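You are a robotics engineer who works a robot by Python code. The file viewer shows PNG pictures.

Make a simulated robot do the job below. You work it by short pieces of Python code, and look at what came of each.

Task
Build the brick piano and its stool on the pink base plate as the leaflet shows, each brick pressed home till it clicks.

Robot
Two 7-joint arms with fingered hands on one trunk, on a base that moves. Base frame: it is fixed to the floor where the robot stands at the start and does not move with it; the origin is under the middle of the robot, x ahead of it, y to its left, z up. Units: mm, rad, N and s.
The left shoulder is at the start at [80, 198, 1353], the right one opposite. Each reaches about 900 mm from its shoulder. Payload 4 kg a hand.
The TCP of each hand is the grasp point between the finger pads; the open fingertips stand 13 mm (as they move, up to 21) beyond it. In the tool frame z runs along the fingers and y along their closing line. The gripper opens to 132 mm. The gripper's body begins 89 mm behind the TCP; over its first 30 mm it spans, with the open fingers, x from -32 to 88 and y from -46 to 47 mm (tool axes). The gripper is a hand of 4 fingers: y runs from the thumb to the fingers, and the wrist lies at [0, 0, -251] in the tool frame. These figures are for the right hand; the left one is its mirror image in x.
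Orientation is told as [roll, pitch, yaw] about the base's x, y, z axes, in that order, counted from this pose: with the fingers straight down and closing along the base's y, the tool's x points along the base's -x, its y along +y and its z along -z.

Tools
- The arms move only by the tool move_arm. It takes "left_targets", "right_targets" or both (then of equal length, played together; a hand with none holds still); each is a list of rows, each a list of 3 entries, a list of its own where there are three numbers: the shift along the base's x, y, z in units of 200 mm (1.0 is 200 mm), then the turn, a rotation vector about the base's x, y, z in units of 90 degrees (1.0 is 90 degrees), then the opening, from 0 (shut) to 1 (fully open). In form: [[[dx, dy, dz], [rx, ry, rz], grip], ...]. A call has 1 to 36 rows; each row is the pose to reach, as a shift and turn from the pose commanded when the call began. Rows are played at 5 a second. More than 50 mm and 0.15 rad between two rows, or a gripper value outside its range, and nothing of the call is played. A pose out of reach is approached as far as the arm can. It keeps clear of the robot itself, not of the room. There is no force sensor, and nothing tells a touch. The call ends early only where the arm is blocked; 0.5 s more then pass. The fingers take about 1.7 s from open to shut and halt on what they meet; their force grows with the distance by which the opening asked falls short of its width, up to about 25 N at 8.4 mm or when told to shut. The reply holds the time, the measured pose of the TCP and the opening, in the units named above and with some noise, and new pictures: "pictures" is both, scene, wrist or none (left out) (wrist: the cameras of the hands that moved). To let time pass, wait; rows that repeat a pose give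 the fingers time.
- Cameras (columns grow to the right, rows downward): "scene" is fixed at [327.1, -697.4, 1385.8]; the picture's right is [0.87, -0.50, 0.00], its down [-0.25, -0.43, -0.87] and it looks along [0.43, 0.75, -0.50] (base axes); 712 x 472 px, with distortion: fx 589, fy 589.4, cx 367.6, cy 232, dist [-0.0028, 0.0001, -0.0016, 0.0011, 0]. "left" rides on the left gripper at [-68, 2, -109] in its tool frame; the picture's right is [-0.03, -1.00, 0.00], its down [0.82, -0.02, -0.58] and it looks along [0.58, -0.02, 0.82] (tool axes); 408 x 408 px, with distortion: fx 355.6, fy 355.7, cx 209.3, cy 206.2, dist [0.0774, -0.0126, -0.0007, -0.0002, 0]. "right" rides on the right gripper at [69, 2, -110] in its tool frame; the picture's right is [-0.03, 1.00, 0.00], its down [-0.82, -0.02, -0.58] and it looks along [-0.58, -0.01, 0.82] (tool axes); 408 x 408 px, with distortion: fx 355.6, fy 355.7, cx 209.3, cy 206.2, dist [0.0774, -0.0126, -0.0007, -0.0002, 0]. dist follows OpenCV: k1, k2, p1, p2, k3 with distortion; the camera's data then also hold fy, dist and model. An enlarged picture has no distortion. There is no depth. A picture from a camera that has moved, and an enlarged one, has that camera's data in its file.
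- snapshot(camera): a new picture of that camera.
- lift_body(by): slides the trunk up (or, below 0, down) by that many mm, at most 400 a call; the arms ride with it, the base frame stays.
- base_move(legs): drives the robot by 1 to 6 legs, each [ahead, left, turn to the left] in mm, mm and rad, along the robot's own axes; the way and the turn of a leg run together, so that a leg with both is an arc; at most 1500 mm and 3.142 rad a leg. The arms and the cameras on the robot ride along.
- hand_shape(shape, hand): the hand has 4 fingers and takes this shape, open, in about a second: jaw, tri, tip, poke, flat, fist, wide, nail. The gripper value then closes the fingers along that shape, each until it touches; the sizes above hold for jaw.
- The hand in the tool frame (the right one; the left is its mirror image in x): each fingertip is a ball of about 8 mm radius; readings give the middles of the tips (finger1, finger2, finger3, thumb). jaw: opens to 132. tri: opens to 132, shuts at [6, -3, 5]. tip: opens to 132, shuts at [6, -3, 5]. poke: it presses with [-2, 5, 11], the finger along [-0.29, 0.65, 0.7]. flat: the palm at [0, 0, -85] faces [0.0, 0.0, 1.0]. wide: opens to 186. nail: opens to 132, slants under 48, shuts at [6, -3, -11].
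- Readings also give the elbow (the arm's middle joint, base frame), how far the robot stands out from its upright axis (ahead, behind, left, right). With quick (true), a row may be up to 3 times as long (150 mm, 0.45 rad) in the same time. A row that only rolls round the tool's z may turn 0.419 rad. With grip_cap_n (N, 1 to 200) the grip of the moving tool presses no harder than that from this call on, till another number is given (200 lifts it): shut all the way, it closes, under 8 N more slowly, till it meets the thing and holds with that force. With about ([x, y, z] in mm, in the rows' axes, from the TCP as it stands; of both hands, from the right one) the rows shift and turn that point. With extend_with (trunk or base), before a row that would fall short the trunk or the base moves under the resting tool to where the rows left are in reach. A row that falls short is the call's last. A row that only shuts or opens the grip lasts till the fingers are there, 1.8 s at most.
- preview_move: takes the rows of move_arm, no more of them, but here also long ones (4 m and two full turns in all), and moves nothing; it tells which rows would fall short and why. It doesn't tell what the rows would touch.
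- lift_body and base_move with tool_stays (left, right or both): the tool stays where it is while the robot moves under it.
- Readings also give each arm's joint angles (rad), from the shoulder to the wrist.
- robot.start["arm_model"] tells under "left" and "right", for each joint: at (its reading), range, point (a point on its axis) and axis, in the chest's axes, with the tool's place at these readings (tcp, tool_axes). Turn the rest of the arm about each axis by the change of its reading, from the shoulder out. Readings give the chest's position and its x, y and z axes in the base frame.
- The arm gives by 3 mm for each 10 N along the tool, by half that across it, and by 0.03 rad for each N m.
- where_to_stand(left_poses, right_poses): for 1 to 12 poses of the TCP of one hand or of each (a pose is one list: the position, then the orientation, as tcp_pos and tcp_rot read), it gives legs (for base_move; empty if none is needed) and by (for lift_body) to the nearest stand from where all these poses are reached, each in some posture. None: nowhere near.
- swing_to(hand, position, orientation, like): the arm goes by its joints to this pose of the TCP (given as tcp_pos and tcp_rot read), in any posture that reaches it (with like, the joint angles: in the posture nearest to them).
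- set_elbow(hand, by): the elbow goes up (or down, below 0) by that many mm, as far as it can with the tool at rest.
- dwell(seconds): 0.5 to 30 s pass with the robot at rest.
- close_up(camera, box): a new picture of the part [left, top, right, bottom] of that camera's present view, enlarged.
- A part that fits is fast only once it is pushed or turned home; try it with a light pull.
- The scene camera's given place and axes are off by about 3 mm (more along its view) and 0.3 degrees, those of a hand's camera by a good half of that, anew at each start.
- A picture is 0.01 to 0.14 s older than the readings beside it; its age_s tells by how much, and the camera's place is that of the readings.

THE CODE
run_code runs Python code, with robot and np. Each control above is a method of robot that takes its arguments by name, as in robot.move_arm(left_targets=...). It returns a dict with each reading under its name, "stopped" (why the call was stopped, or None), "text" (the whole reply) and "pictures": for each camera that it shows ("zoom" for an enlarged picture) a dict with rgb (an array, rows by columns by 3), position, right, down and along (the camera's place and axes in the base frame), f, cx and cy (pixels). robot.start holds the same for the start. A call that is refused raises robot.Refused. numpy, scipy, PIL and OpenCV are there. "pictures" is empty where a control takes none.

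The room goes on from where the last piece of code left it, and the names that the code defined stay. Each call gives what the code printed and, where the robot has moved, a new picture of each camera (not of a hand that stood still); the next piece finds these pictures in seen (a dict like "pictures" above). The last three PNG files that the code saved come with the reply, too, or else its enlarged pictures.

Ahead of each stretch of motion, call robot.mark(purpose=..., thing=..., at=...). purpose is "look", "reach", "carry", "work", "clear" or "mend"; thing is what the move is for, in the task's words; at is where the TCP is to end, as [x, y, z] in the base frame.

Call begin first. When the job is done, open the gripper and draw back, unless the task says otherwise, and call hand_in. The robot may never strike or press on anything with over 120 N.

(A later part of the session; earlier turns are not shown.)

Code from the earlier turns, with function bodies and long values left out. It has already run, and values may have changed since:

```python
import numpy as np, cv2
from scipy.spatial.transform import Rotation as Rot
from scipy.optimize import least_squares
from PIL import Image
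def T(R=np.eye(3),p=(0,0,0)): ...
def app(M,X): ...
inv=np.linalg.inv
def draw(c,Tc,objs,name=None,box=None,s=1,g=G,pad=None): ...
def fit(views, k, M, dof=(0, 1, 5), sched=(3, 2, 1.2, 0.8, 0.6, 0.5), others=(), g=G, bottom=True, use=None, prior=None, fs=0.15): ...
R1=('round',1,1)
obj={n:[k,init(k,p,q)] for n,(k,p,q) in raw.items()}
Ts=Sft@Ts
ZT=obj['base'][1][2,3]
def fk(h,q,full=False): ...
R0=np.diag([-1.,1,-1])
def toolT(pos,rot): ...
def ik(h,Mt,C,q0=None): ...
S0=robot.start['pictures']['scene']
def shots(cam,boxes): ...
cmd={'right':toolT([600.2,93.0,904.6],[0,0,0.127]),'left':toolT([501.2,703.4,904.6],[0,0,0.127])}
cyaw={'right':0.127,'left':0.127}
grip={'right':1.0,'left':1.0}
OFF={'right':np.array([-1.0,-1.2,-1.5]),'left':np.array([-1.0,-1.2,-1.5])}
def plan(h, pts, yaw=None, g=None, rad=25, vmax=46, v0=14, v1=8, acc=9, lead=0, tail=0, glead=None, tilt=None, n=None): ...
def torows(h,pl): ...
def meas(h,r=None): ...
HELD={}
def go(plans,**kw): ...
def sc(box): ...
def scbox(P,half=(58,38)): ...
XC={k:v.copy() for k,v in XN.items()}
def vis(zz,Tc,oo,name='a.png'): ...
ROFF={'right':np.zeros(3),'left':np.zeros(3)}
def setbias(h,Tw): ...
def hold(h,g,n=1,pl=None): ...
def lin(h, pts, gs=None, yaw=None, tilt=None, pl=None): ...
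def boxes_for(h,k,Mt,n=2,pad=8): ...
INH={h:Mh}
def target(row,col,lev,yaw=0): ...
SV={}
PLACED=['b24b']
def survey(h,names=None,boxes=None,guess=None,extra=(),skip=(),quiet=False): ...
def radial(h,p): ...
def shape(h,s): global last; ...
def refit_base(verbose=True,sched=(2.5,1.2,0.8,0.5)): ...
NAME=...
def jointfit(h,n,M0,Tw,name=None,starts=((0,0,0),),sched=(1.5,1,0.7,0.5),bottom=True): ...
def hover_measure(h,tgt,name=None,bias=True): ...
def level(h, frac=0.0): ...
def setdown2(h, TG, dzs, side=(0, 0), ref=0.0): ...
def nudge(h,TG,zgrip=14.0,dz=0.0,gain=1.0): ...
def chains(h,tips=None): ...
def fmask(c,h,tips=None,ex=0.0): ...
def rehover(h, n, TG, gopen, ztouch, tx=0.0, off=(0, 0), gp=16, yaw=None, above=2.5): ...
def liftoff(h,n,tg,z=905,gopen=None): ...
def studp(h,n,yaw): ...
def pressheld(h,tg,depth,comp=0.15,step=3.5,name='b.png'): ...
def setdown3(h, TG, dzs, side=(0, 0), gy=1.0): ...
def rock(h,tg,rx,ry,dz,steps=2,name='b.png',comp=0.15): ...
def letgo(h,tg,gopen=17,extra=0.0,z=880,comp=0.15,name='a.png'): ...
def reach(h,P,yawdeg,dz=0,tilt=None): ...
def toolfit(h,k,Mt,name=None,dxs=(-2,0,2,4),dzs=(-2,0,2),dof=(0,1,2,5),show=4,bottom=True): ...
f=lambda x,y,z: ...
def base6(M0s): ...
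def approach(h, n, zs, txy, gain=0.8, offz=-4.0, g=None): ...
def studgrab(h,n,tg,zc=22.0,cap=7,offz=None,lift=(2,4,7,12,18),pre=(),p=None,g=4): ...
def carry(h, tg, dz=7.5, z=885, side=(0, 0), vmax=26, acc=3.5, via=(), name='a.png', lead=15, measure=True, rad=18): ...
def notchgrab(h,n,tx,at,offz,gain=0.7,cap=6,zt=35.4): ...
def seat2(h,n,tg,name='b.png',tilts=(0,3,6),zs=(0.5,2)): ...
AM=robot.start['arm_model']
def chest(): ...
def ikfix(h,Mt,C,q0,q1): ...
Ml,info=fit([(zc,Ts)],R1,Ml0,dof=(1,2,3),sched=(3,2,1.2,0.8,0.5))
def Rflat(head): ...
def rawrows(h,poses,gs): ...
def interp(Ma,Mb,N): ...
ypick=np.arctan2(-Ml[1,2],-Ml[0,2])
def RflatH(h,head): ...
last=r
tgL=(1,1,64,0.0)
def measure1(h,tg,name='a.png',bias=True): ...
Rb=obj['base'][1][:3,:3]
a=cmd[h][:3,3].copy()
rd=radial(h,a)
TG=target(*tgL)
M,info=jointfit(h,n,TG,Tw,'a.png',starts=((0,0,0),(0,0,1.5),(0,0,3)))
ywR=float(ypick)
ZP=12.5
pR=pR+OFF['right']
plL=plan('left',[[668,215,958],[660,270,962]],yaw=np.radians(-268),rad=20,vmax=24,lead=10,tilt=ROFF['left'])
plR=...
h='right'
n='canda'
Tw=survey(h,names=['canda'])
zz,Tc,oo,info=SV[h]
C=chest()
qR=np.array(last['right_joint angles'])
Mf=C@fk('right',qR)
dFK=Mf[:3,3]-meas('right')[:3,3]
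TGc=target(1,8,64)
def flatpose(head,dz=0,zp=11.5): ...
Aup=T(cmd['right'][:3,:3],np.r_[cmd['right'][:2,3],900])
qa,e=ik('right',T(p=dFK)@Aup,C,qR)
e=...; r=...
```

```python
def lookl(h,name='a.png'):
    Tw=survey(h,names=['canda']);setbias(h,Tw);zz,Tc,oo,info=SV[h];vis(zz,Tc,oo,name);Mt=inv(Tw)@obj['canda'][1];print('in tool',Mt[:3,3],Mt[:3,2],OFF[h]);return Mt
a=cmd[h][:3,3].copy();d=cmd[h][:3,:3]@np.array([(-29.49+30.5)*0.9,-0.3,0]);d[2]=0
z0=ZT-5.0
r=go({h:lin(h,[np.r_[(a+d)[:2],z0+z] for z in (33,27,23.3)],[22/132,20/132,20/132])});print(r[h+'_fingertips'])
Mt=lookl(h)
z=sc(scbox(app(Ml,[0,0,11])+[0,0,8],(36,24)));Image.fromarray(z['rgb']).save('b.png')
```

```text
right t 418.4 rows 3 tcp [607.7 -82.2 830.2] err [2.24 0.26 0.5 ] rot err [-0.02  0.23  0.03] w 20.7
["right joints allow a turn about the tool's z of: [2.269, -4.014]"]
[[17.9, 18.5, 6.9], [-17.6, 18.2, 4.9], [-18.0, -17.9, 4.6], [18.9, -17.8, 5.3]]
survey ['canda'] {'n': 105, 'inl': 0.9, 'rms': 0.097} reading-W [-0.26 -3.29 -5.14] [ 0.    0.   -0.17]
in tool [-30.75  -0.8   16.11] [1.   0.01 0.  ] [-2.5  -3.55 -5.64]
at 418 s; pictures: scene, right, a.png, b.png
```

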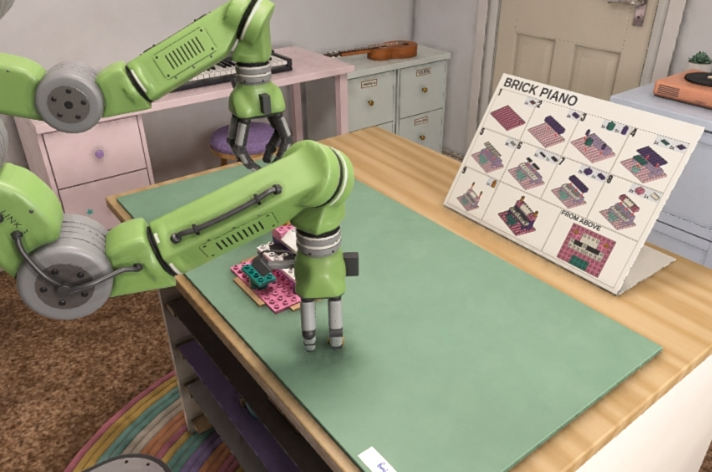

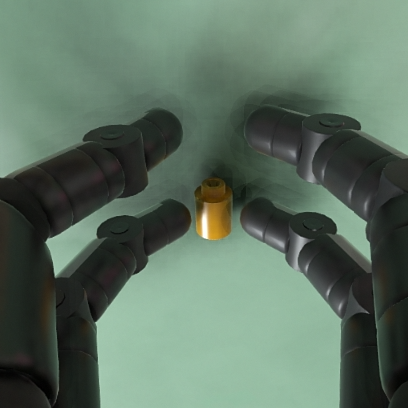

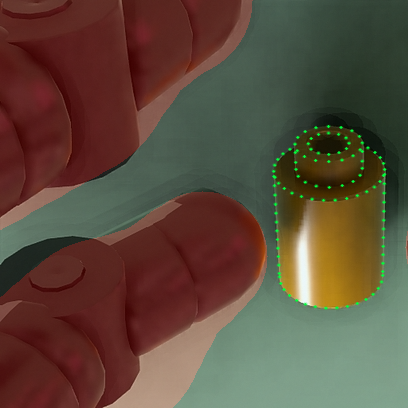

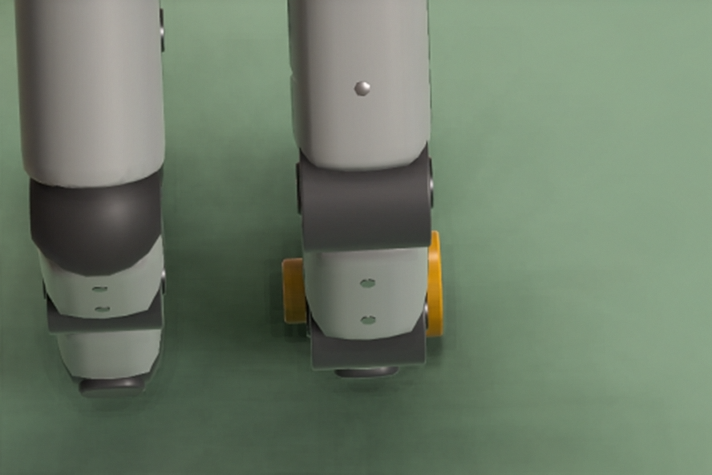

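```python
a=cmd[h][:3,3].copy()
r=go({h:lin(h,[a-[0,0,0.4]]*3,[10/132,0,0])},grip_cap_n=6);print(r[h+'_fingertips'])
HELD[h]=n;INH[h]=Mt.copy();INH[h][1,3]=0
robot.mark(purpose='carry',thing=NAME[n],at=[float(v) for v in flatpose(68,0,12.5)[:3,3]])
r=go({h:lin(h,[a+[0,0,z] for z in (3,8,16)])});print(r[h+'_fingertips'])
z=sc(scbox(app(Ml,[0,0,11])+[0,0,22],(36,24)));Image.fromarray(z['rgb']).save('b.png')
zz=[fmask(c,h) for c in shots(h,boxes_for(h,R1,INH[h],pad=16))];vis(zz,XC[h],[(R1,INH[h])],'a.png')
```

```text
right t 424.5 rows 3 tcp [607.7 -82.1 829.7] err [2.24 0.36 0.4 ] rot err [-0.02  0.23  0.03] w 10.6
["right joints allow a turn about the tool's z of: [2.269, -4.014]"]
[[18.2, 5.7, 1.5], [-18.9, 11.1, 3.7], [-17.4, -11.3, 4.7], [18.8, -8.5, 2.8]]
right t 426.4 rows 3 tcp [608.4 -81.7 846. ] err [2.94 0.76 0.3 ] rot err [-0.02  0.23 -0.03] w 0.1
["right joints allow a turn about the tool's z of: [2.443, -4.014]"]
[[18.6, 5.8, 5.8], [-18.0, 7.4, 5.0], [-18.2, -7.7, 4.4], [19.0, -7.8, 4.4]]
at 426 s; pictures: scene, right, b.png, a.png
```

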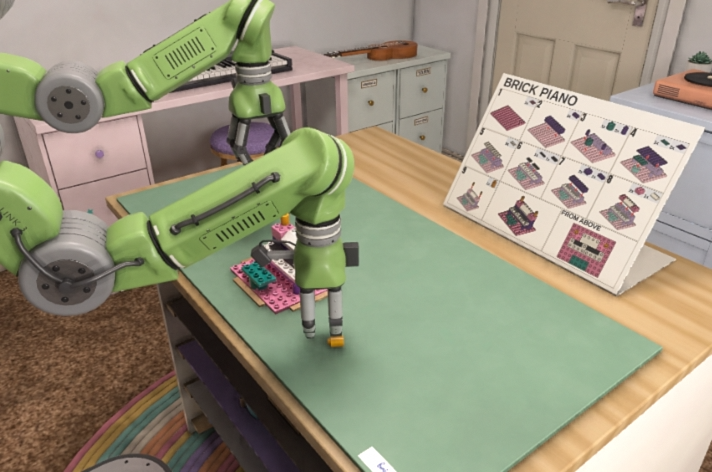

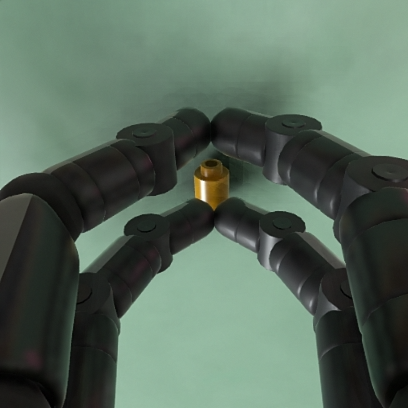

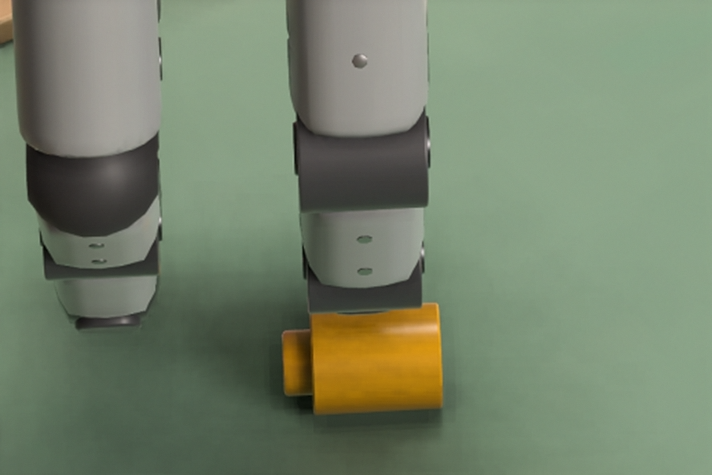

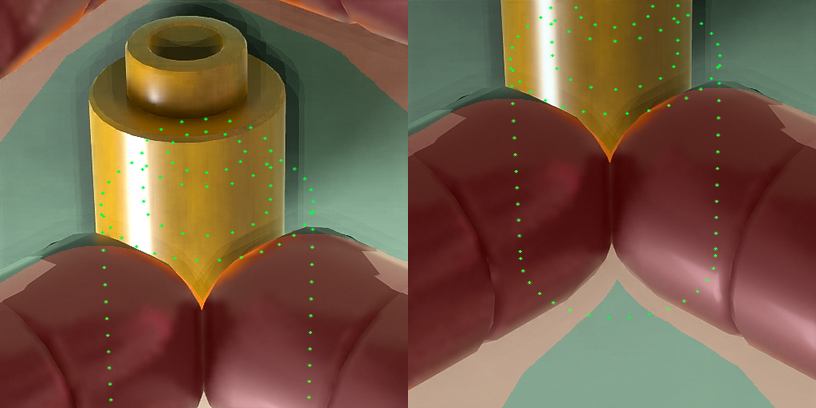

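```python
del HELD[h]
zc=sc(scbox(app(Ml,[0,0,11]),(24,16)))
Ml,info=fit([(zc,Ts)],R1,Ml,dof=(1,2,3),sched=(2,1.2,0.8,0.5));print(Ml[:3,3],np.degrees(np.arctan2(Ml[1,2],Ml[0,2])),info);obj['canda'][1]=Ml
robot.mark(purpose='mend',thing=NAME[n],at=[float(v) for v in np.r_[cmd[h][:2,3],ZT-3]])
shape(h,'nail')
ZP=15.0;ywR=float(np.arctan2(-Ml[1,2],-Ml[0,2]))
pR=app(Ml,[0,0,ZP])+Ml[:3,2]*18;pR[2]=ZT;pR=pR+np.array([-2.5,-3.5,-4.6]);print(pR,cmd[h][:3,3],np.degrees(ywR))
gs=np.linspace(1,25/132,9)[1:];a=cmd[h][:3,3].copy()
pl=lin(h,[a+(pR+[0,0,26]-a)*t for t in np.linspace(0,1,9)[1:]**2],list(gs),yaw=ywR,tilt=ROFF[h])
r=go({h:pl},grip_cap_n=3);print(r[h+'_fingertips'])
z=sc(scbox(app(Ml,[0,0,11])+[0,0,12],(45,30)));Image.fromarray(z['rgb']).save('b.png')
```

```text
[635.2  -93.15 819.2 ] 154.9356301521435 {'n': 120, 'inl': 0.77, 'rms': 0.088}
nail None 427.3 120.8 [[18.6, 71.8, 5.0], [-18.0, 71.1, 5.6], [-17.7, -71.1, 7.2], [19.1, -70.5, 7.1]]
[602.8  -82.67 806.8 ] [605.46 -82.46 845.7 ] -25.06436984785653
right t 430.2 rows 8 tcp [606.2 -82.4 833.6] err [3.4  0.27 0.8 ] rot err [0.05 0.25 0.06] w 27.5
["right joints allow a turn about the tool's z of: [2.269, -4.014]"]
[[18.1, 20.4, -10.1], [-18.5, 21.4, -10.8], [-18.1, -21.8, -11.6], [19.6, -25.3, -10.1]]
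at 430 s; pictures: scene, right, b.png
```

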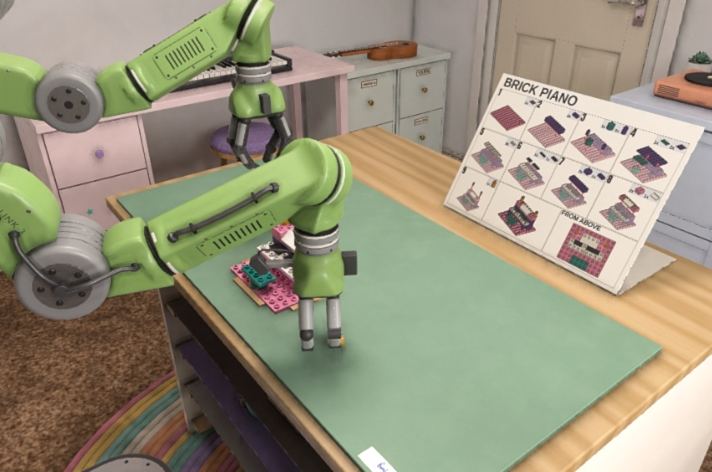

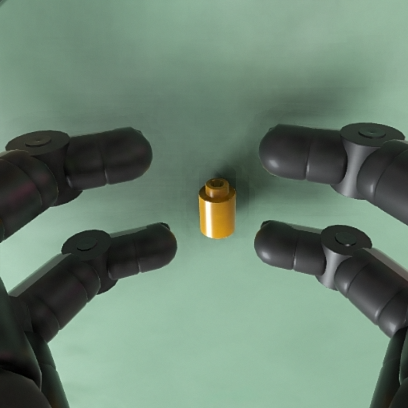

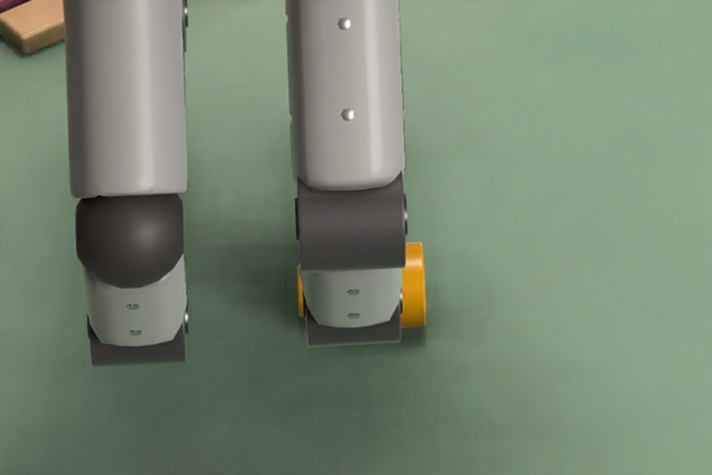

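```python
def fitl(h,Mt0,name='a.png',dof=(0,1,2,3),starts=((0,0,0),),pad=14,mask=False,prior=None):
    zz=shots(h,boxes_for(h,R1,Mt0,n=1,pad=pad));res=[]
    if mask: zz=[fmask(c,h) for c in zz]
    for s in starts:
        M,info=fit([(c,XC[h]) for c in zz],R1,T(p=s)@Mt0,dof=dof,sched=(2.5,1.5,1,0.7,0.5),prior=prior);res.append((info['inl']-info['rms'],M,info))
    _,M,info=max(res,key=lambda t:t[0]);print('in tool',M[:3,3],'axis',M[:3,2],info);vis(zz,XC[h],[(R1,M)],name);return M
Tw0=T(p=-np.array([-0.2,-3.2,-4.6]))@meas(h);Mt=fitl(h,inv(Tw0)@Ml,starts=((0,0,0),(1,0,1),(-1,0,-1)))
a=cmd[h][:3,3].copy();d=cmd[h][:3,:3]@np.array([Mt[0,3]+18+ZP,Mt[1,3]+0.2,0]);d[2]=0;H=Mt[2,3]+7.8;print('height',H,'shift',d)
r=go({h:lin(h,[a+d-[0,0,z] for z in (7,15,21,H-1.0)])});print(r[h+'_fingertips'])
Mt=fitl(h,T(p=[-Mt[0,3]-18-ZP,-Mt[1,3],-(H-1)])@Mt,'b.png',starts=((0,0,0),(1,0,1),(-1,0,-1)))
```

```text
in tool [-32.79   0.81  19.07] axis [1.   0.01 0.  ] {'n': 105, 'inl': 0.99, 'rms': 0.069}
height 26.8717523904445 shift [0.24 1.01 0.  ]
right t 431.4 rows 4 tcp [606.6 -81.  807.8] err [3.56 0.66 0.87] rot err [0.1  0.36 0.06] w 24.1
["right joints allow a turn about the tool's z of: [2.094, -4.189]"]
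[[18.7, 19.8, -11.4], [-17.7, 20.3, -11.4], [-18.4, -19.8, -11.1], [19.2, -19.7, -10.7]]
in tool [-32.09  -0.4   -7.45] axis [1.   0.01 0.  ] {'n': 105, 'inl': 1.0, 'rms': 0.071}
at 431 s; pictures: scene, right, a.png, b.png
```

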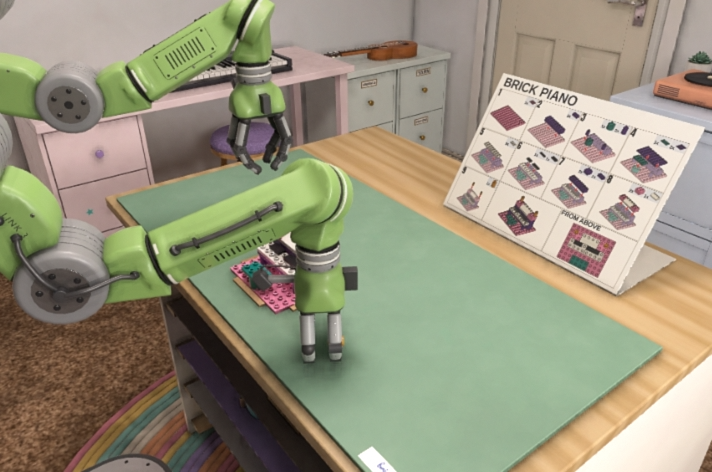

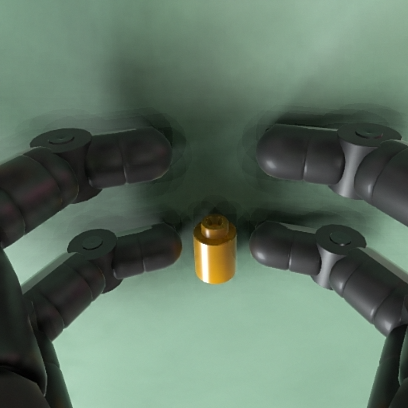

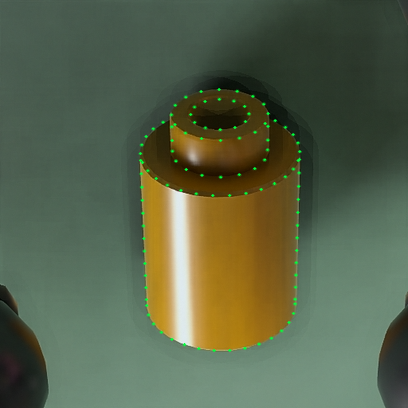

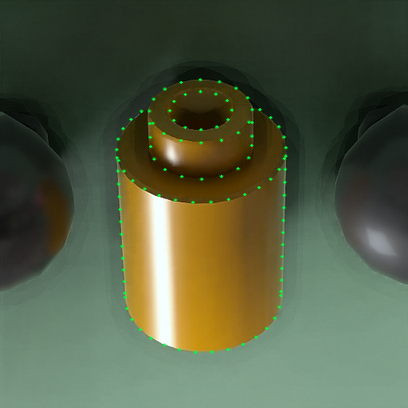

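```python
a=cmd[h][:3,3].copy();d=cmd[h][:3,:3]@np.array([0.9,0,0]);d[2]=0
r=go({h:lin(h,[a+d-[0,0,z] for z in (1.7,3.2)])});print(r[h+'_fingertips'])
Mt=fitl(h,T(p=[-0.9,0,-2])@Mt,'b.png',starts=((0,0,0),(1,0,1),(-1,0,-1)))
```

```text
right t 432.1 rows 2 tcp [605.9 -81.5 805.5] err [ 3.67 -0.22  1.77] rot err [0.   0.15 0.11] w 24.1
["right joints allow a turn about the tool's z of: [2.094, -4.189]"]
[[18.7, 19.8, -11.4], [-17.7, 20.3, -11.4], [-18.4, -19.8, -11.1], [19.2, -19.7, -10.7]]
in tool [-33.2   -0.59  -8.84] axis [1.   0.01 0.  ] {'n': 105, 'inl': 1.0, 'rms': 0.065}
at 432 s; pictures: scene, b.png
```

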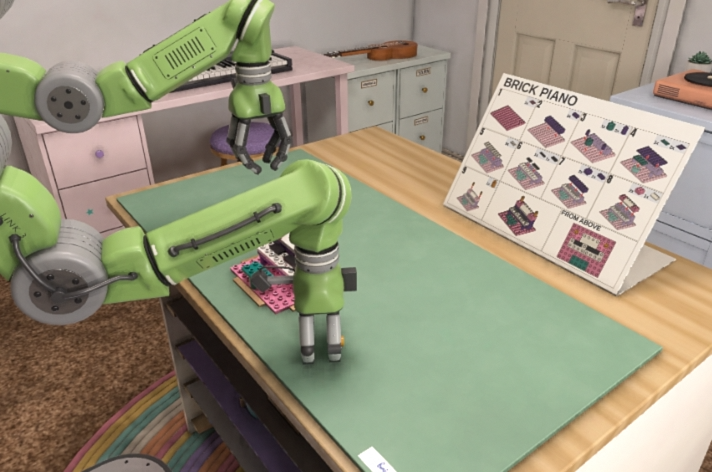

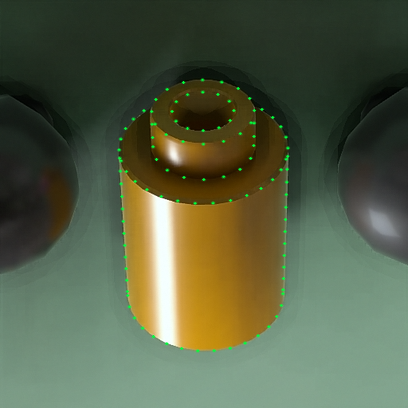

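```python
r=go({h:hold(h,10/132,2)},grip_cap_n=4);print(r[h+'_fingertips'])
Mt=fitl(h,Mt,'a.png',starts=((0,0,0),(1,0,1),(-1,0,-1)))
a=cmd[h][:3,3].copy();HELD[h]=n
robot.mark(purpose='carry',thing=NAME[n],at=[float(v) for v in flatpose(68,0,12.5)[:3,3]])
r=go({h:lin(h,[a+[0,0,z] for z in (3,9,17)])});print(r[h+'_fingertips'])
Mt=fitl(h,Mt,'b.png',dof=range(5),starts=((0,0,0),(1,0,1.5),(0,0,3)))
z=sc(scbox(app(Ml,[0,0,11])+[0,0,12],(36,24)));Image.fromarray(z['rgb']).save('c.png')
```

```text
right t 433.0 rows 2 tcp [605.9 -81.4 805.5] err [ 3.67 -0.12  1.77] rot err [0.   0.15 0.06] w 13.6
["right joints allow a turn about the tool's z of: [2.094, -4.189]"]
[[18.3, 13.1, -11.3], [-18.1, 14.6, -11.2], [-19.0, -14.5, -11.8], [19.0, -14.4, -11.8]]
in tool [-33.42   0.19  -8.58] axis [1.   0.01 0.  ] {'n': 105, 'inl': 0.94, 'rms': 0.055}
right t 434.1 rows 3 tcp [604.8 -80.2 821.5] err [2.57 1.08 0.77] rot err [0.05 0.25 0.11] w 10.5
["right joints allow a turn about the tool's z of: [2.094, -4.014]"]
[[18.3, 13.1, -11.3], [-17.8, 14.2, -9.6], [-17.5, -14.6, -9.3], [18.8, -13.1, -10.8]]
in tool [-33.54  -0.1   -7.54] axis [ 1.    0.01 -0.01] {'n': 105, 'inl': 0.91, 'rms': 0.066}
at 434 s; pictures: scene, right, a.png, b.png, c.png
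```

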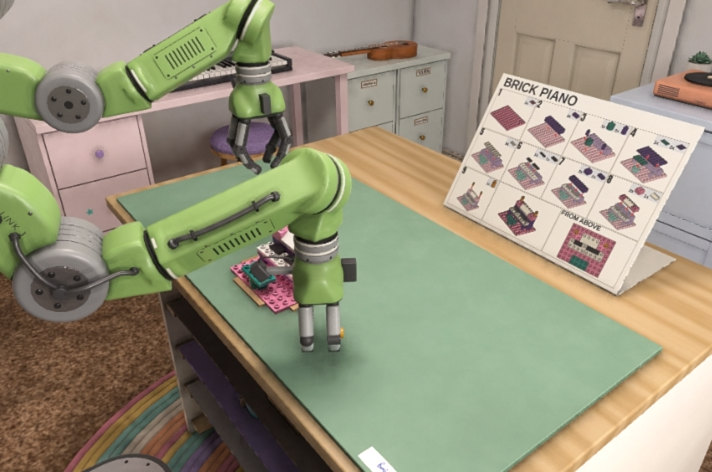

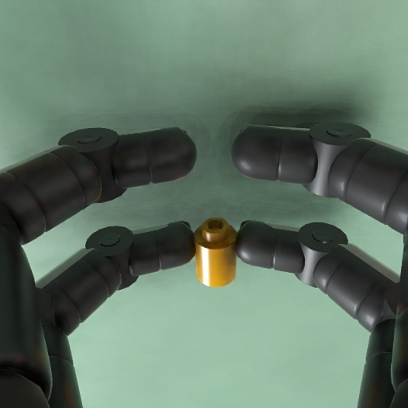

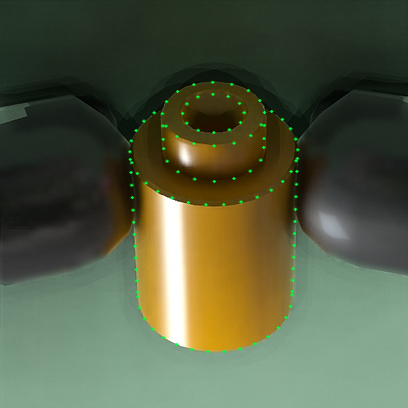

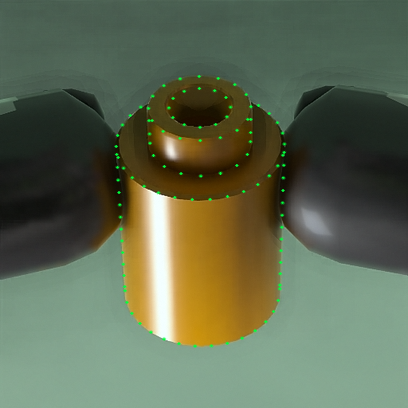

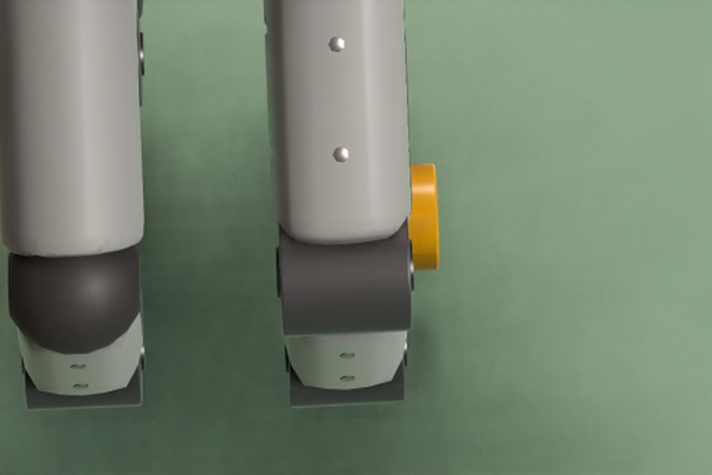

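```python
r=robot.dwell(seconds=3);last=r;print(r[h+'_fingertips'])
Mt2=fitl(h,Mt,'b.png',dof=range(5),starts=((0,0,0),(1,0,1.5),(0,0,3)));print(app(Mt,[0,0,15.5]),app(Mt2,[0,0,15.5]))
```

```text
[[18.3, 13.1, -11.3], [-17.4, 13.6, -10.8], [-17.5, -14.6, -9.3], [18.8, -13.1, -10.8]]
in tool [-33.53  -0.01  -8.17] axis [ 1.    0.   -0.01] {'n': 105, 'inl': 0.86, 'rms': 0.069}
[-18.04  -0.01  -7.65] [-18.03   0.06  -8.25]
at 437 s; pictures: scene, b.png
```

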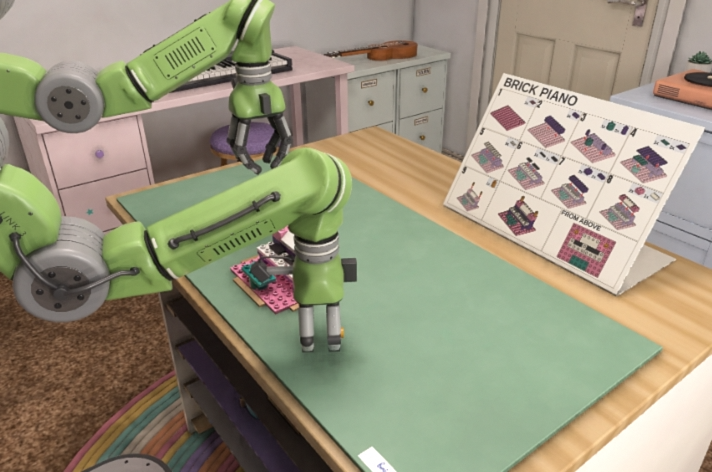

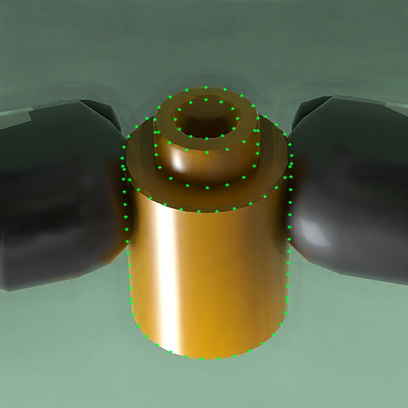

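```python
INH[h]=Mt2.copy();INH[h][:3,:3]=Rot.align_vectors([[1,0,0]],[Mt2[:3,2]])[0].as_matrix()@Mt2[:3,:3]
OFF[h]=np.array([-2.5,-3.3,-4.8]);HEAD=68
def flatpose(head,dz=0,back=0):
    R=RflatH('right',np.radians(head));return T(R,target(1,8,64)[:3,3]+[0,0,dz]-R@INH['right'][:3,3]-R[:,2]*back+OFF['right'])
C=chest();qR=np.array(last['right_joint angles']);dFK=(C@fk(h,qR))[:3,3]-meas(h)[:3,3];print(qR,dFK)
Aup=T(cmd[h][:3,:3],np.r_[cmd[h][:2,3]+[10,-10],915]);qa,e=ik(h,T(p=dFK)@Aup,C,qR);print(qa.round(2),e)
B=flatpose(HEAD,45,45)
def ikq2(Mt,q0,q2):
    m=AM[h];lo,hi=np.array(m['range']).T;Mc=inv(C)@Mt
    def f(q):
        M=fk(h,q);return np.r_[M[:3,3]-Mc[:3,3],200*Rot.from_matrix(M[:3,:3]@Mc[:3,:3].T).as_rotvec(),20*(q[1]-q2)]
    s=least_squares(f,np.clip(q0,lo+1e-3,hi-1e-3),bounds=(lo,hi));return s.x,float(np.linalg.norm(s.fun[:6]))
for q2 in (-0.45,-0.3,-0.15,0.0):
    for P in (B,flatpose(HEAD,0)):
        qb,e=ikq2(P,np.array([0.68,-0.4,0.8,1.1,2.26,-2.1,0.5]),q2);print(q2,qb.round(2),round(e,1),app(C,fk(h,qb,True)[1])[[2,3,4,5]].round(0).tolist())
```

```text
[ 0.31 -0.27  0.51  1.66  2.21  2.43  0.9 ] [ 13.17  -0.01 -10.08]
[ 0.34 -0.48  1.07  1.46  1.96  2.74  0.61] 3.332374500047773e-05
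-0.45 [ 0.74 -0.45  0.88  1.02  2.36 -2.25  0.67] 0.0 [[240.0, 22.0, 1172.0], [322.0, -37.0, 1033.0], [397.0, -90.0, 984.0], [565.0, -208.0, 955.0]]
-0.45 [ 0.6  -0.45  0.98  0.73  2.23 -2.03  0.35] 0.0 [[235.0, 13.0, 1172.0], [336.0, -39.0, 1043.0], [407.0, -77.0, 978.0], [582.0, -166.0, 910.0]]
-0.3 [ 0.74 -0.3   0.53  1.3   2.38 -2.25  0.76] 0.0 [[259.0, 8.0, 1163.0], [317.0, -34.0, 1007.0], [395.0, -89.0, 966.0], [565.0, -208.0, 955.0]]
-0.3 [ 0.6  -0.3   0.56  1.11  2.24 -2.04  0.47] 0.0 [[256.0, 2.0, 1163.0], [323.0, -33.0, 1009.0], [401.0, -74.0, 953.0], [582.0, -166.0, 910.0]]
-0.15 [ 0.74 -0.15  0.22  1.52  2.39 -2.25  0.81] 0.0 [[279.0, -6.0, 1157.0], [315.0, -33.0, 991.0], [395.0, -89.0, 955.0], [565.0, -208.0, 955.0]]
-0.15 [ 0.6  -0.15  0.23  1.36  2.25 -2.04  0.53] 0.0 [[277.0, -9.0, 1157.0], [318.0, -31.0, 991.0], [399.0, -73.0, 941.0], [582.0, -166.0, 910.0]]
0.0 [ 0.74 -0.   -0.08  1.7   2.4  -2.25  0.84] 0.0 [[300.0, -20.0, 1154.0], [314.0, -33.0, 984.0], [395.0, -89.0, 950.0], [565.0, -208.0, 955.0]]
0.0 [ 0.6  -0.   -0.08  1.55  2.25 -2.04  0.56] 0.0 [[300.0, -20.0, 1154.0], [316.0, -30.0, 984.0], [399.0, -72.0, 936.0], [582.0, -166.0, 910.0]]
at 437 s; pictures: none, as the robot has not moved
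```

```python
qb,e=ikq2(B,np.array([0.74,-0.3,0.53,1.3,2.38,-2.25,0.76]),-0.25)
ts=np.linspace(0,1,21);Ms=[T(p=-dFK*(1-t))@C@fk(h,qa+(qb-qa)*t) for t in ts];Ps=np.array([M[:3,3] for M in Ms])
print(Ps.round(0).tolist())
def segd(P,a,b):
    u=np.clip((P-a)@(b-a)/((b-a)@(b-a)),0,1);return np.linalg.norm(P-a-u[:,None]*(b-a),axis=1).max()
for i in (0,4,5,6,7,8): print(i,round(segd(Ps[i:],Ps[i],Ps[-1])),(qa+(qb-qa)*ts[i]).round(2))
i=7
key=[cmd[h],T(p=(0,-2,30))@cmd[h],T(p=(5,-25,65))@T(interp(cmd[h],Ms[1],2)[0][:3,:3],cmd[h][:3,3])]+Ms[2:i+1]
def densify(key,vmax=40,amax=0.14,v0=12,acc=7):
    # rows along key poses, limited in step and turn
    P=[]
    for a,b in zip(key,key[1:]): P+=interp(a,b,20)
    P=[key[0]]+P;ds=np.array([np.linalg.norm(b[:3,3]-a[:3,3]) for a,b in zip(P,P[1:])]);da=np.array([np.linalg.norm(Rot.from_matrix(b[:3,:3]@a[:3,:3].T).as_rotvec()) for a,b in zip(P,P[1:])])
    s=np.cumsum(ds);v=np.minimum(vmax,np.minimum(np.sqrt(v0**2+2*acc*s),np.sqrt(v0**2*0.5+2*acc*(s[-1]-s))))
    t=np.r_[0,np.cumsum(np.maximum(ds/v,da/amax))];N=int(np.ceil(t[-1]));return [P[int(np.argmin(np.abs(t-tt)))] for tt in np.arange(1,N+1)/N*t[-1]]
poses=densify(key,amax=0.135);print(len(poses),[M[:3,3].round(0).tolist() for M in poses])
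r=robot.preview_move(right_targets=torows(h,rawrows(h,poses,[grip[h]]*len(poses))));print(r['text'])
def rpy(R):
    e=Rot.from_matrix(R@R0.T).as_euler('xyz');return [float(v) for v in e]
print(rpy(meas(h)[:3,:3]),last['right_tcp_rot'],rpy(B[:3,:3]),np.abs(toolT(B[:3,3],rpy(B[:3,:3]))-B).max())
```

```text
[[612.0, -91.0, 915.0], [620.0, -145.0, 908.0], [633.0, -195.0, 910.0], [651.0, -239.0, 920.0], [672.0, -276.0, 936.0], [697.0, -304.0, 957.0], [723.0, -322.0, 981.0], [749.0, -330.0, 1007.0], [774.0, -328.0, 1033.0], [796.0, -315.0, 1057.0], [813.0, -294.0, 1079.0], [826.0, -265.0, 1095.0], [832.0, -230.0, 1106.0], [831.0, -191.0, 1111.0], [823.0, -151.0, 1109.0], [808.0, -110.0, 1100.0], [787.0, -72.0, 1083.0], [761.0, -37.0, 1060.0], [729.0, -9.0, 1030.0], [695.0, 12.0, 995.0], [659.0, 25.0, 955.0]]
0 329 [ 0.34 -0.48  1.07  1.46  1.96  2.74  0.61]
4 235 [ 0.42 -0.44  0.94  1.45  2.05  1.75  0.64]
5 213 [ 0.44 -0.42  0.91  1.44  2.07  1.5   0.65]
6 190 [ 0.46 -0.41  0.88  1.44  2.09  1.25  0.66]
7 169 [ 0.48 -0.4   0.84  1.43  2.11  1.    0.67]
8 147 [ 0.5  -0.39  0.81  1.43  2.13  0.75  0.68]
15 [[602.0, -82.0, 836.0], [603.0, -87.0, 856.0], [606.0, -102.0, 879.0], [615.0, -133.0, 893.0], [624.0, -164.0, 902.0], [635.0, -199.0, 911.0], [645.0, -226.0, 917.0], [657.0, -250.0, 925.0], [670.0, -272.0, 935.0], [685.0, -290.0, 947.0], [699.0, -306.0, 960.0], [715.0, -317.0, 974.0], [729.0, -324.0, 988.0], [741.0, -328.0, 1000.0], [749.0, -330.0, 1007.0]]
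every row is in reach
right fingertips at the last pose, as now bent (base frame): [[730.0, -326.0, 997.0], [759.0, -306.0, 1001.0], [762.0, -317.0, 1027.0], [731.0, -336.0, 1022.0]]
solution.py:74: UserWarning: Gimbal lock detected. Setting third angle to zero since it is not possible to uniquely determine all angles.
[0.0009999999999999731, 0.001000000000000112, -0.43900000000000006] [0.001, 0.001, -0.439] [1.954768762233649, 1.5707963267948966, 0.0] 2.220446049250313e-16
at 437 s; pictures: scene
```

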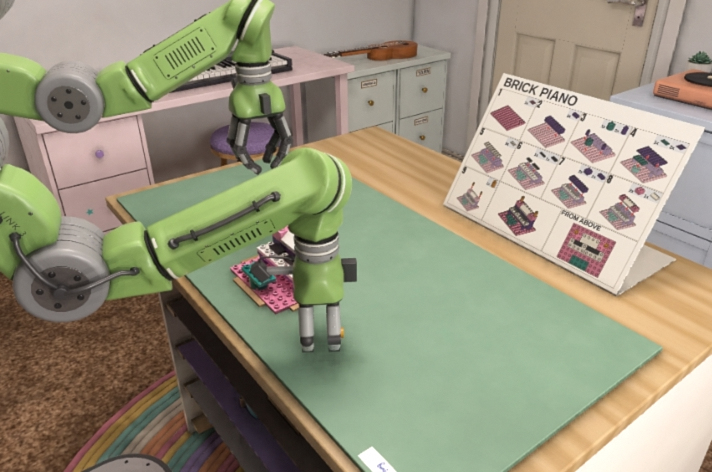

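```python
cs=dict(S0,position=Ts[:3,3],right=Ts[:3,0],down=Ts[:3,1],along=Ts[:3,2])
def ray(u,v):
    d=Ts[:3,:3]@np.array([(u-367.6)/589,(v-232)/589.4,1]);return Ts[:3,3]+d*(ZT-Ts[2,3])/d[2]
print('leaflet foot',ray(445,205),ray(618,292))
assert min(ray(445,205)[0],ray(618,292)[0])>960
r=go({h:rawrows(h,poses,[grip[h]]*len(poses))});print(r['right_joint angles'],r[h+'_fingertips'])
Mt=fitl(h,INH[h],'b.png',dof=range(5),starts=((0,0,0),(1,0,1.5),(-1,0,-1.5)))
```

```text
leaflet foot [1038.62  200.38  811.4 ] [1097.   -204.67  811.4 ]
right t 440.7 rows 15 tcp [ 752.6 -329.9 1008.7] err [3.66 0.37 1.37] rot err [-0.01  0.17 -0.03] w 10.0
["right joints allow a turn about the tool's z of: [2.443, -4.014]"]
[0.464, -0.164, 0.457, 1.663, 2.11, 1.091, 0.569] [[18.3, 13.1, -11.3], [-18.0, 13.0, -10.6], [-17.8, -13.1, -9.3], [18.8, -13.1, -10.8]]
in tool [-33.21  -0.06  -8.21] axis [ 1.    0.   -0.01] {'n': 105, 'inl': 0.84, 'rms': 0.058}
at 441 s; pictures: scene, right, b.png
```

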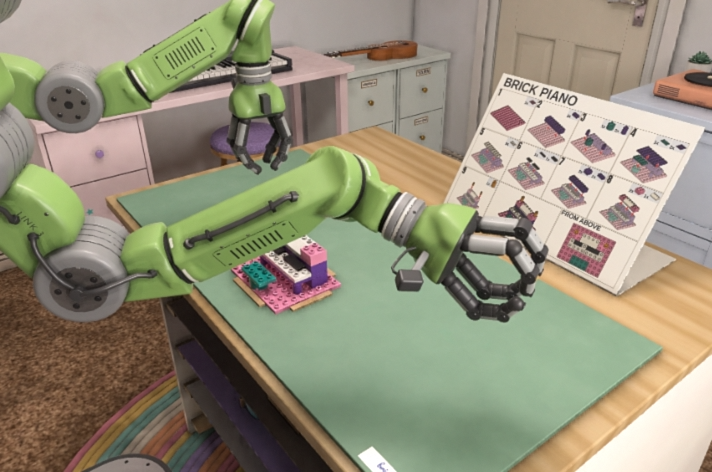

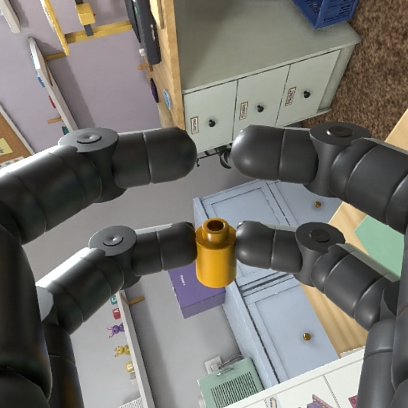

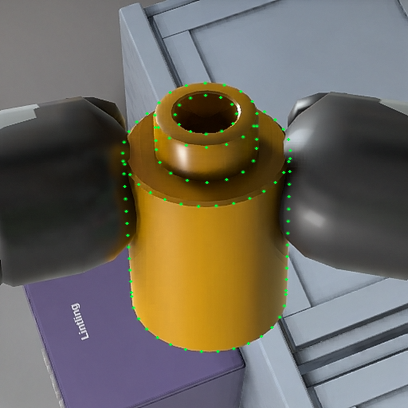

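```python
C=chest();q0=np.array(last['right_joint angles'])
qb,e=ikq2(B,qb,-0.2);Ps=np.array([(C@fk(h,q0+(qb-q0)*t))[:3,3] for t in np.linspace(0,1,11)]);print(qb.round(2),Ps.round(0).tolist(),segd(Ps,Ps[0],Ps[-1]))
r=robot.swing_to(hand='right',position=[float(v) for v in B[:3,3]],orientation=[1.954768762233649,1.5707963267948966,0.0],like=[float(v) for v in qb]);last=r
print(r['text']);cmd[h]=B.copy();Mm=meas(h);print(Mm[:3,3]-B[:3,3],np.degrees(Rot.from_matrix(Mm[:3,:3]@B[:3,:3].T).as_rotvec()))
Mt=fitl(h,INH[h],'b.png',dof=range(5),starts=((0,0,0),(1,0,1.5),(-1,0,-1.5)))
```

```text
[ 0.74 -0.2   0.32  1.45  2.39 -2.25  0.8 ] [[768.0, -329.0, 997.0], [796.0, -328.0, 1035.0], [820.0, -309.0, 1069.0], [836.0, -275.0, 1095.0], [842.0, -230.0, 1112.0], [837.0, -178.0, 1116.0], [819.0, -123.0, 1108.0], [791.0, -72.0, 1086.0], [753.0, -27.0, 1052.0], [708.0, 6.0, 1008.0], [659.0, 25.0, 955.0]] 171.95627076734255
clock: 445.1
left_tcp_pos: [661.3, 269.6, 963.7]
left_tcp_rot: [-0.001, -0.004, 1.609]
left_width: 16.9
left_shape: jaw
left_fingertips: [[-17.8, 17.3, 5.3], [18.4, 17.2, 4.8], [18.4, -16.3, 4.2], [-17.0, -17.2, 4.9]]
left_joint angles: [-0.36, -0.059, 1.119, 0.981, 1.916, 2.782, -0.956]
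left_elbow: [381.4, 334.1, 1104.3]
right_tcp_pos: [660.1, 25.3, 955.6]
right_tcp_rot: [0.979, 1.567, -0.98]
right_width: 10.3
right_shape: nail
right_fingertips: [[18.3, 13.1, -11.3], [-18.0, 12.3, -11.1], [-18.4, -12.6, -11.1], [18.8, -13.1, -10.8]]
right_joint angles: [0.709, -0.134, 0.265, 1.417, 2.344, -2.204, 0.752]
right_elbow: [308.8, -40.7, 988.4]
trunk travel left (down, up): [-732.0, 108.0]
robot x, y, heading: [174.6, 165.1, 0.13]
stands out: [558.0, 275.0, 284.0, 475.0]
chest position: [176.0, 163.9, 1326.6]
chest axes: [[0.9919, 0.1272, -0.0018], [-0.1272, 0.9919, 0.0008], [0.0019, -0.0005, 1.0]]
[ 0.74 -0.03  0.17] [-0.18 -0.12 -0.24]
in tool [-33.02  -0.04  -7.94] axis [ 1.    0.   -0.01] {'n': 105, 'inl': 0.85, 'rms': 0.078}
at 445 s; pictures: scene, right, b.png
```

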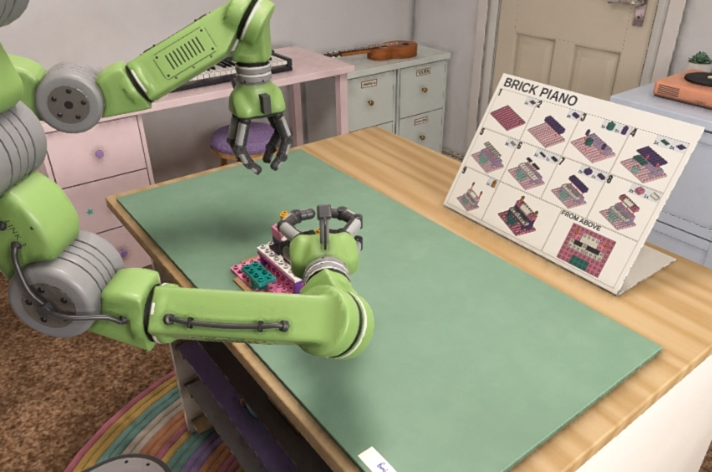

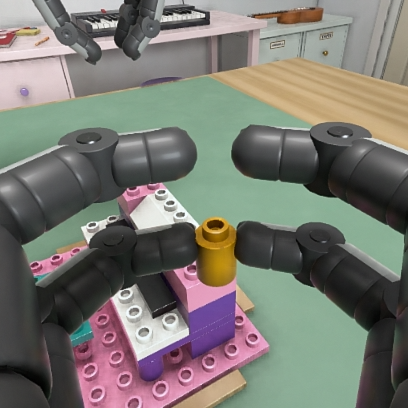

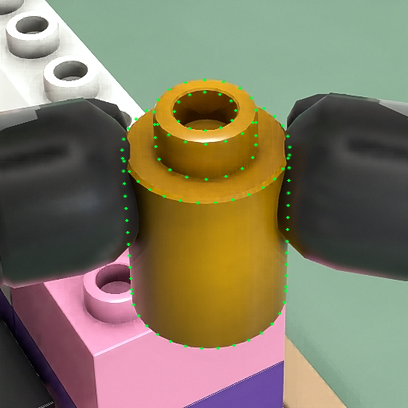

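```python
INH[h]=Mt.copy()
nm=[m for m in PLACED]+['base']
Tw=survey(h,names=nm,guess=T(p=-np.array([-0.2,-3.2,-4.6]))@meas(h));zz,Tc,oo,info=SV[h];vis(zz[:3],Tc,oo,'a.png')
print('OFF',cmd[h][:3,3]-Tw[:3,3],np.degrees(Rot.from_matrix(cmd[h][:3,:3]@Tw[:3,:3].T).as_rotvec()))
TwL=survey('left',names=nm);zz,Tc,oo,info=SV['left'];vis(zz[:3],Tc,oo,'b.png')
M=Tw@INH[h];TG=target(1,8,64);print(Rb.T@(M[:3,3]-TG[:3,3]),M[:3,2])
```

```text
survey ['b24b', 'b24a', 'tealr', 'lega', 'legb', 'p44a', 'tealp', 'p44b', 'wpa', 'wpb', 't2', 't3', 'b24c', 'b22a', 'b22b', 'slope', 'pinka', 'pinkb', 'candb', 'base'] {'n': 2944, 'inl': 0.85, 'rms': 0.094} reading-W [ 0.5  -0.97 -1.45] [-0.22  0.11  0.13]
OFF [-0.24 -0.94 -1.62] [-0.04  0.23  0.37]
survey ['b24b', 'b24a', 'tealr', 'lega', 'legb', 'p44a', 'tealp', 'p44b', 'wpa', 'wpb', 't2', 't3', 'b24c', 'b22a', 'b22b', 'slope', 'pinka', 'pinkb', 'candb', 'base'] {'n': 5321, 'inl': 0.78, 'rms': 0.102} reading-W [-2.44 -2.59 -2.06] [ 0.29 -0.21  0.14]
[-24.29 -41.11  42.31] [-0.01 -0.01  1.  ]
at 445 s; pictures: a.png, b.png
```

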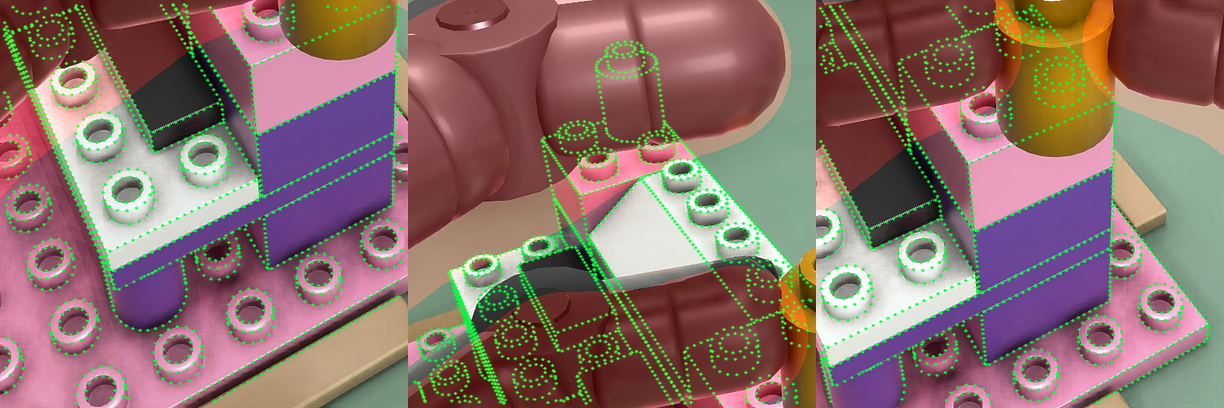

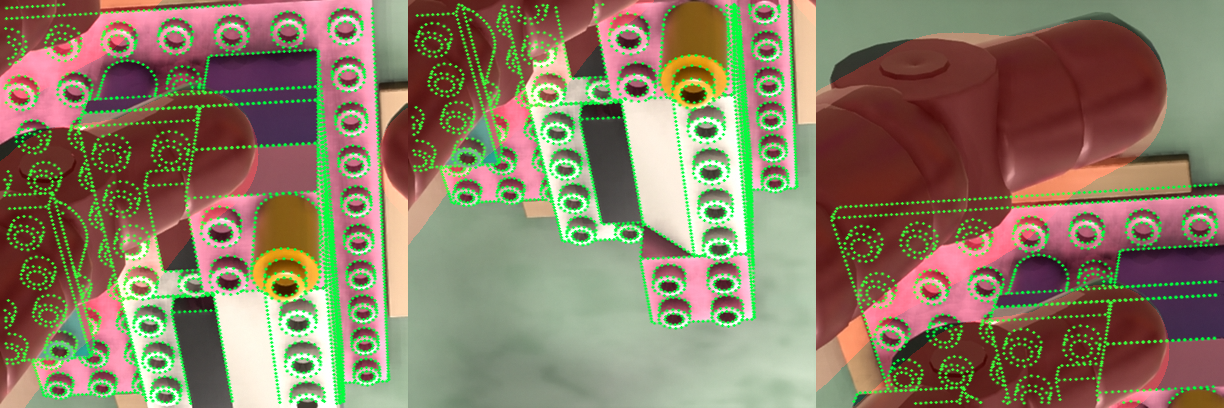

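```python
def mv(h,ds,gs=None,**kw):
    a=cmd[h].copy();return go({h:[(T(p=d)@a,cyaw[h],grip[h] if gs is None else gs[i]/132) for i,d in enumerate(ds)]},**kw)
Rb=obj['base'][1][:3,:3];D=TG[:3,3]+[0,0,9]-M[:3,3]
ds=[np.r_[D[:2]*u_,D[2]*w_] for u_,w_ in ((0.2,0.08),(0.5,0.25),(0.78,0.5),(0.95,0.75),(1,0.92),(1,1))]
r=mv(h,ds);print(r['right_joint angles'])
def measure2(name='a.png',M0=None,held=True):
    TG=target(1,8,64);nm=[m for m in PLACED if m!='canda']+['base']
    Tw=survey('right',names=nm,guess=T(p=-np.array([0.5,-1.0,-1.5]))@meas('right'),quiet=True);i1=SV['right'][3]
    TwL=survey('left',names=nm,quiet=True);i2=SV['left'][3];TcL=TwL@XC['left'];TcR=Tw@XC['right']
    M0=Tw@INH['right'] if M0 is None else M0
    zr=shots('right',boxes_for('right',R1,inv(Tw)@M0,n=1,pad=14))[0];zl=shots('left',boxes_for('left',R1,inv(TwL)@M0,n=1,pad=16))[0]
    w=app(M0,[0,0,10])-TcR[:3,3];w/=np.linalg.norm(w);res=[];oth=[tuple(obj[m]) for m in nm if m!='base']
    for s in (-2,-1,0,1,2):
        M,info=fit([(zr,TcR),(zl,TcL)],R1,T(p=w*s)@M0,dof=range(5),sched=(1.5,1,0.7,0.5),others=oth);res.append((info['inl']-0.02*info['rms'],M,info))
    _,M,info=max(res,key=lambda t:t[0])
    if held: INH['right']=inv(Tw)@M
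    Image.fromarray(np.hstack([draw(zr,TcR,[(R1,M)]),draw(zl,TcL,[(R1,M),tuple(obj['pinka'])])])).save(name)
    print(i1,i2);print('>> bottom',Rb.T@(M[:3,3]-TG[:3,3]),'axis',Rb.T@M[:3,2],info,'in hand',(inv(Tw)@M)[:3,3],'cmd-W',cmd['right'][:3,3]-Tw[:3,3]);return M
M=measure2()
```

```text
right t 446.6 rows 6 tcp [677.9  68.6 921.6] err [-0.44 -0.55 -0.52] rot err [0.   0.01 0.04] w 10.4
["right joints allow a turn about the tool's z of: [2.443, -3.491]"]
[0.569, -0.099, 0.204, 1.339, 2.222, -1.993, 0.527]
{'n': 1588, 'inl': 0.88, 'rms': 0.091} {'n': 5569, 'inl': 0.79, 'rms': 0.105}
>> bottom [-0.74 -0.78  9.47] axis [-0.   -0.01  1.  ] {'n': 212, 'inl': 0.82, 'rms': 0.101} in hand [-32.69  -0.06  -8.7 ] cmd-W [ 0.06 -0.69 -1.78]
at 447 s; pictures: scene, right, a.png
```

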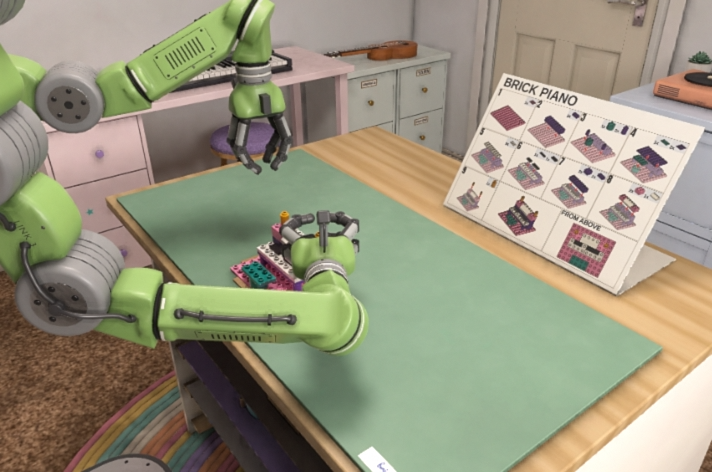

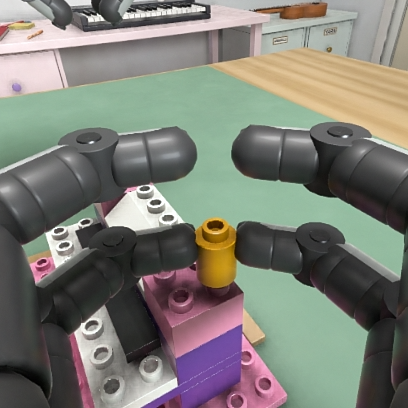

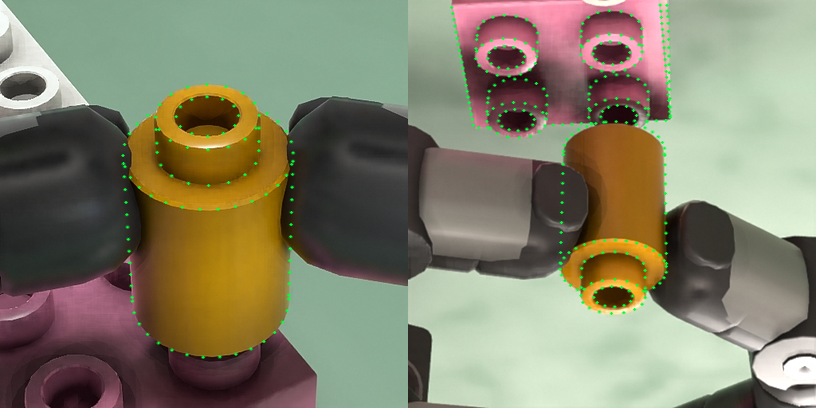

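```python
d=Rb@np.array([0.8,0.8,0])
r=mv(h,[d-[0,0,z] for z in (1.8,3.8,5.4,6.6)]);M=measure2()
```

```text
right t 447.7 rows 4 tcp [679.3  69.3 915.5] err [ 0.27 -0.74 -0.02] rot err [ 0.01 -0.01 -0.07] w 10.2
["right joints allow a turn about the tool's z of: [2.618, -3.491]"]
{'n': 1447, 'inl': 0.89, 'rms': 0.092} {'n': 5568, 'inl': 0.77, 'rms': 0.106}
>> bottom [0.21 0.2  3.52] axis [ 0.   -0.02  1.  ] {'n': 212, 'inl': 0.83, 'rms': 0.098} in hand [-32.57  -0.33  -8.3 ] cmd-W [-0.2  -0.42 -2.3 ]
at 448 s; pictures: scene, right, a.png
```

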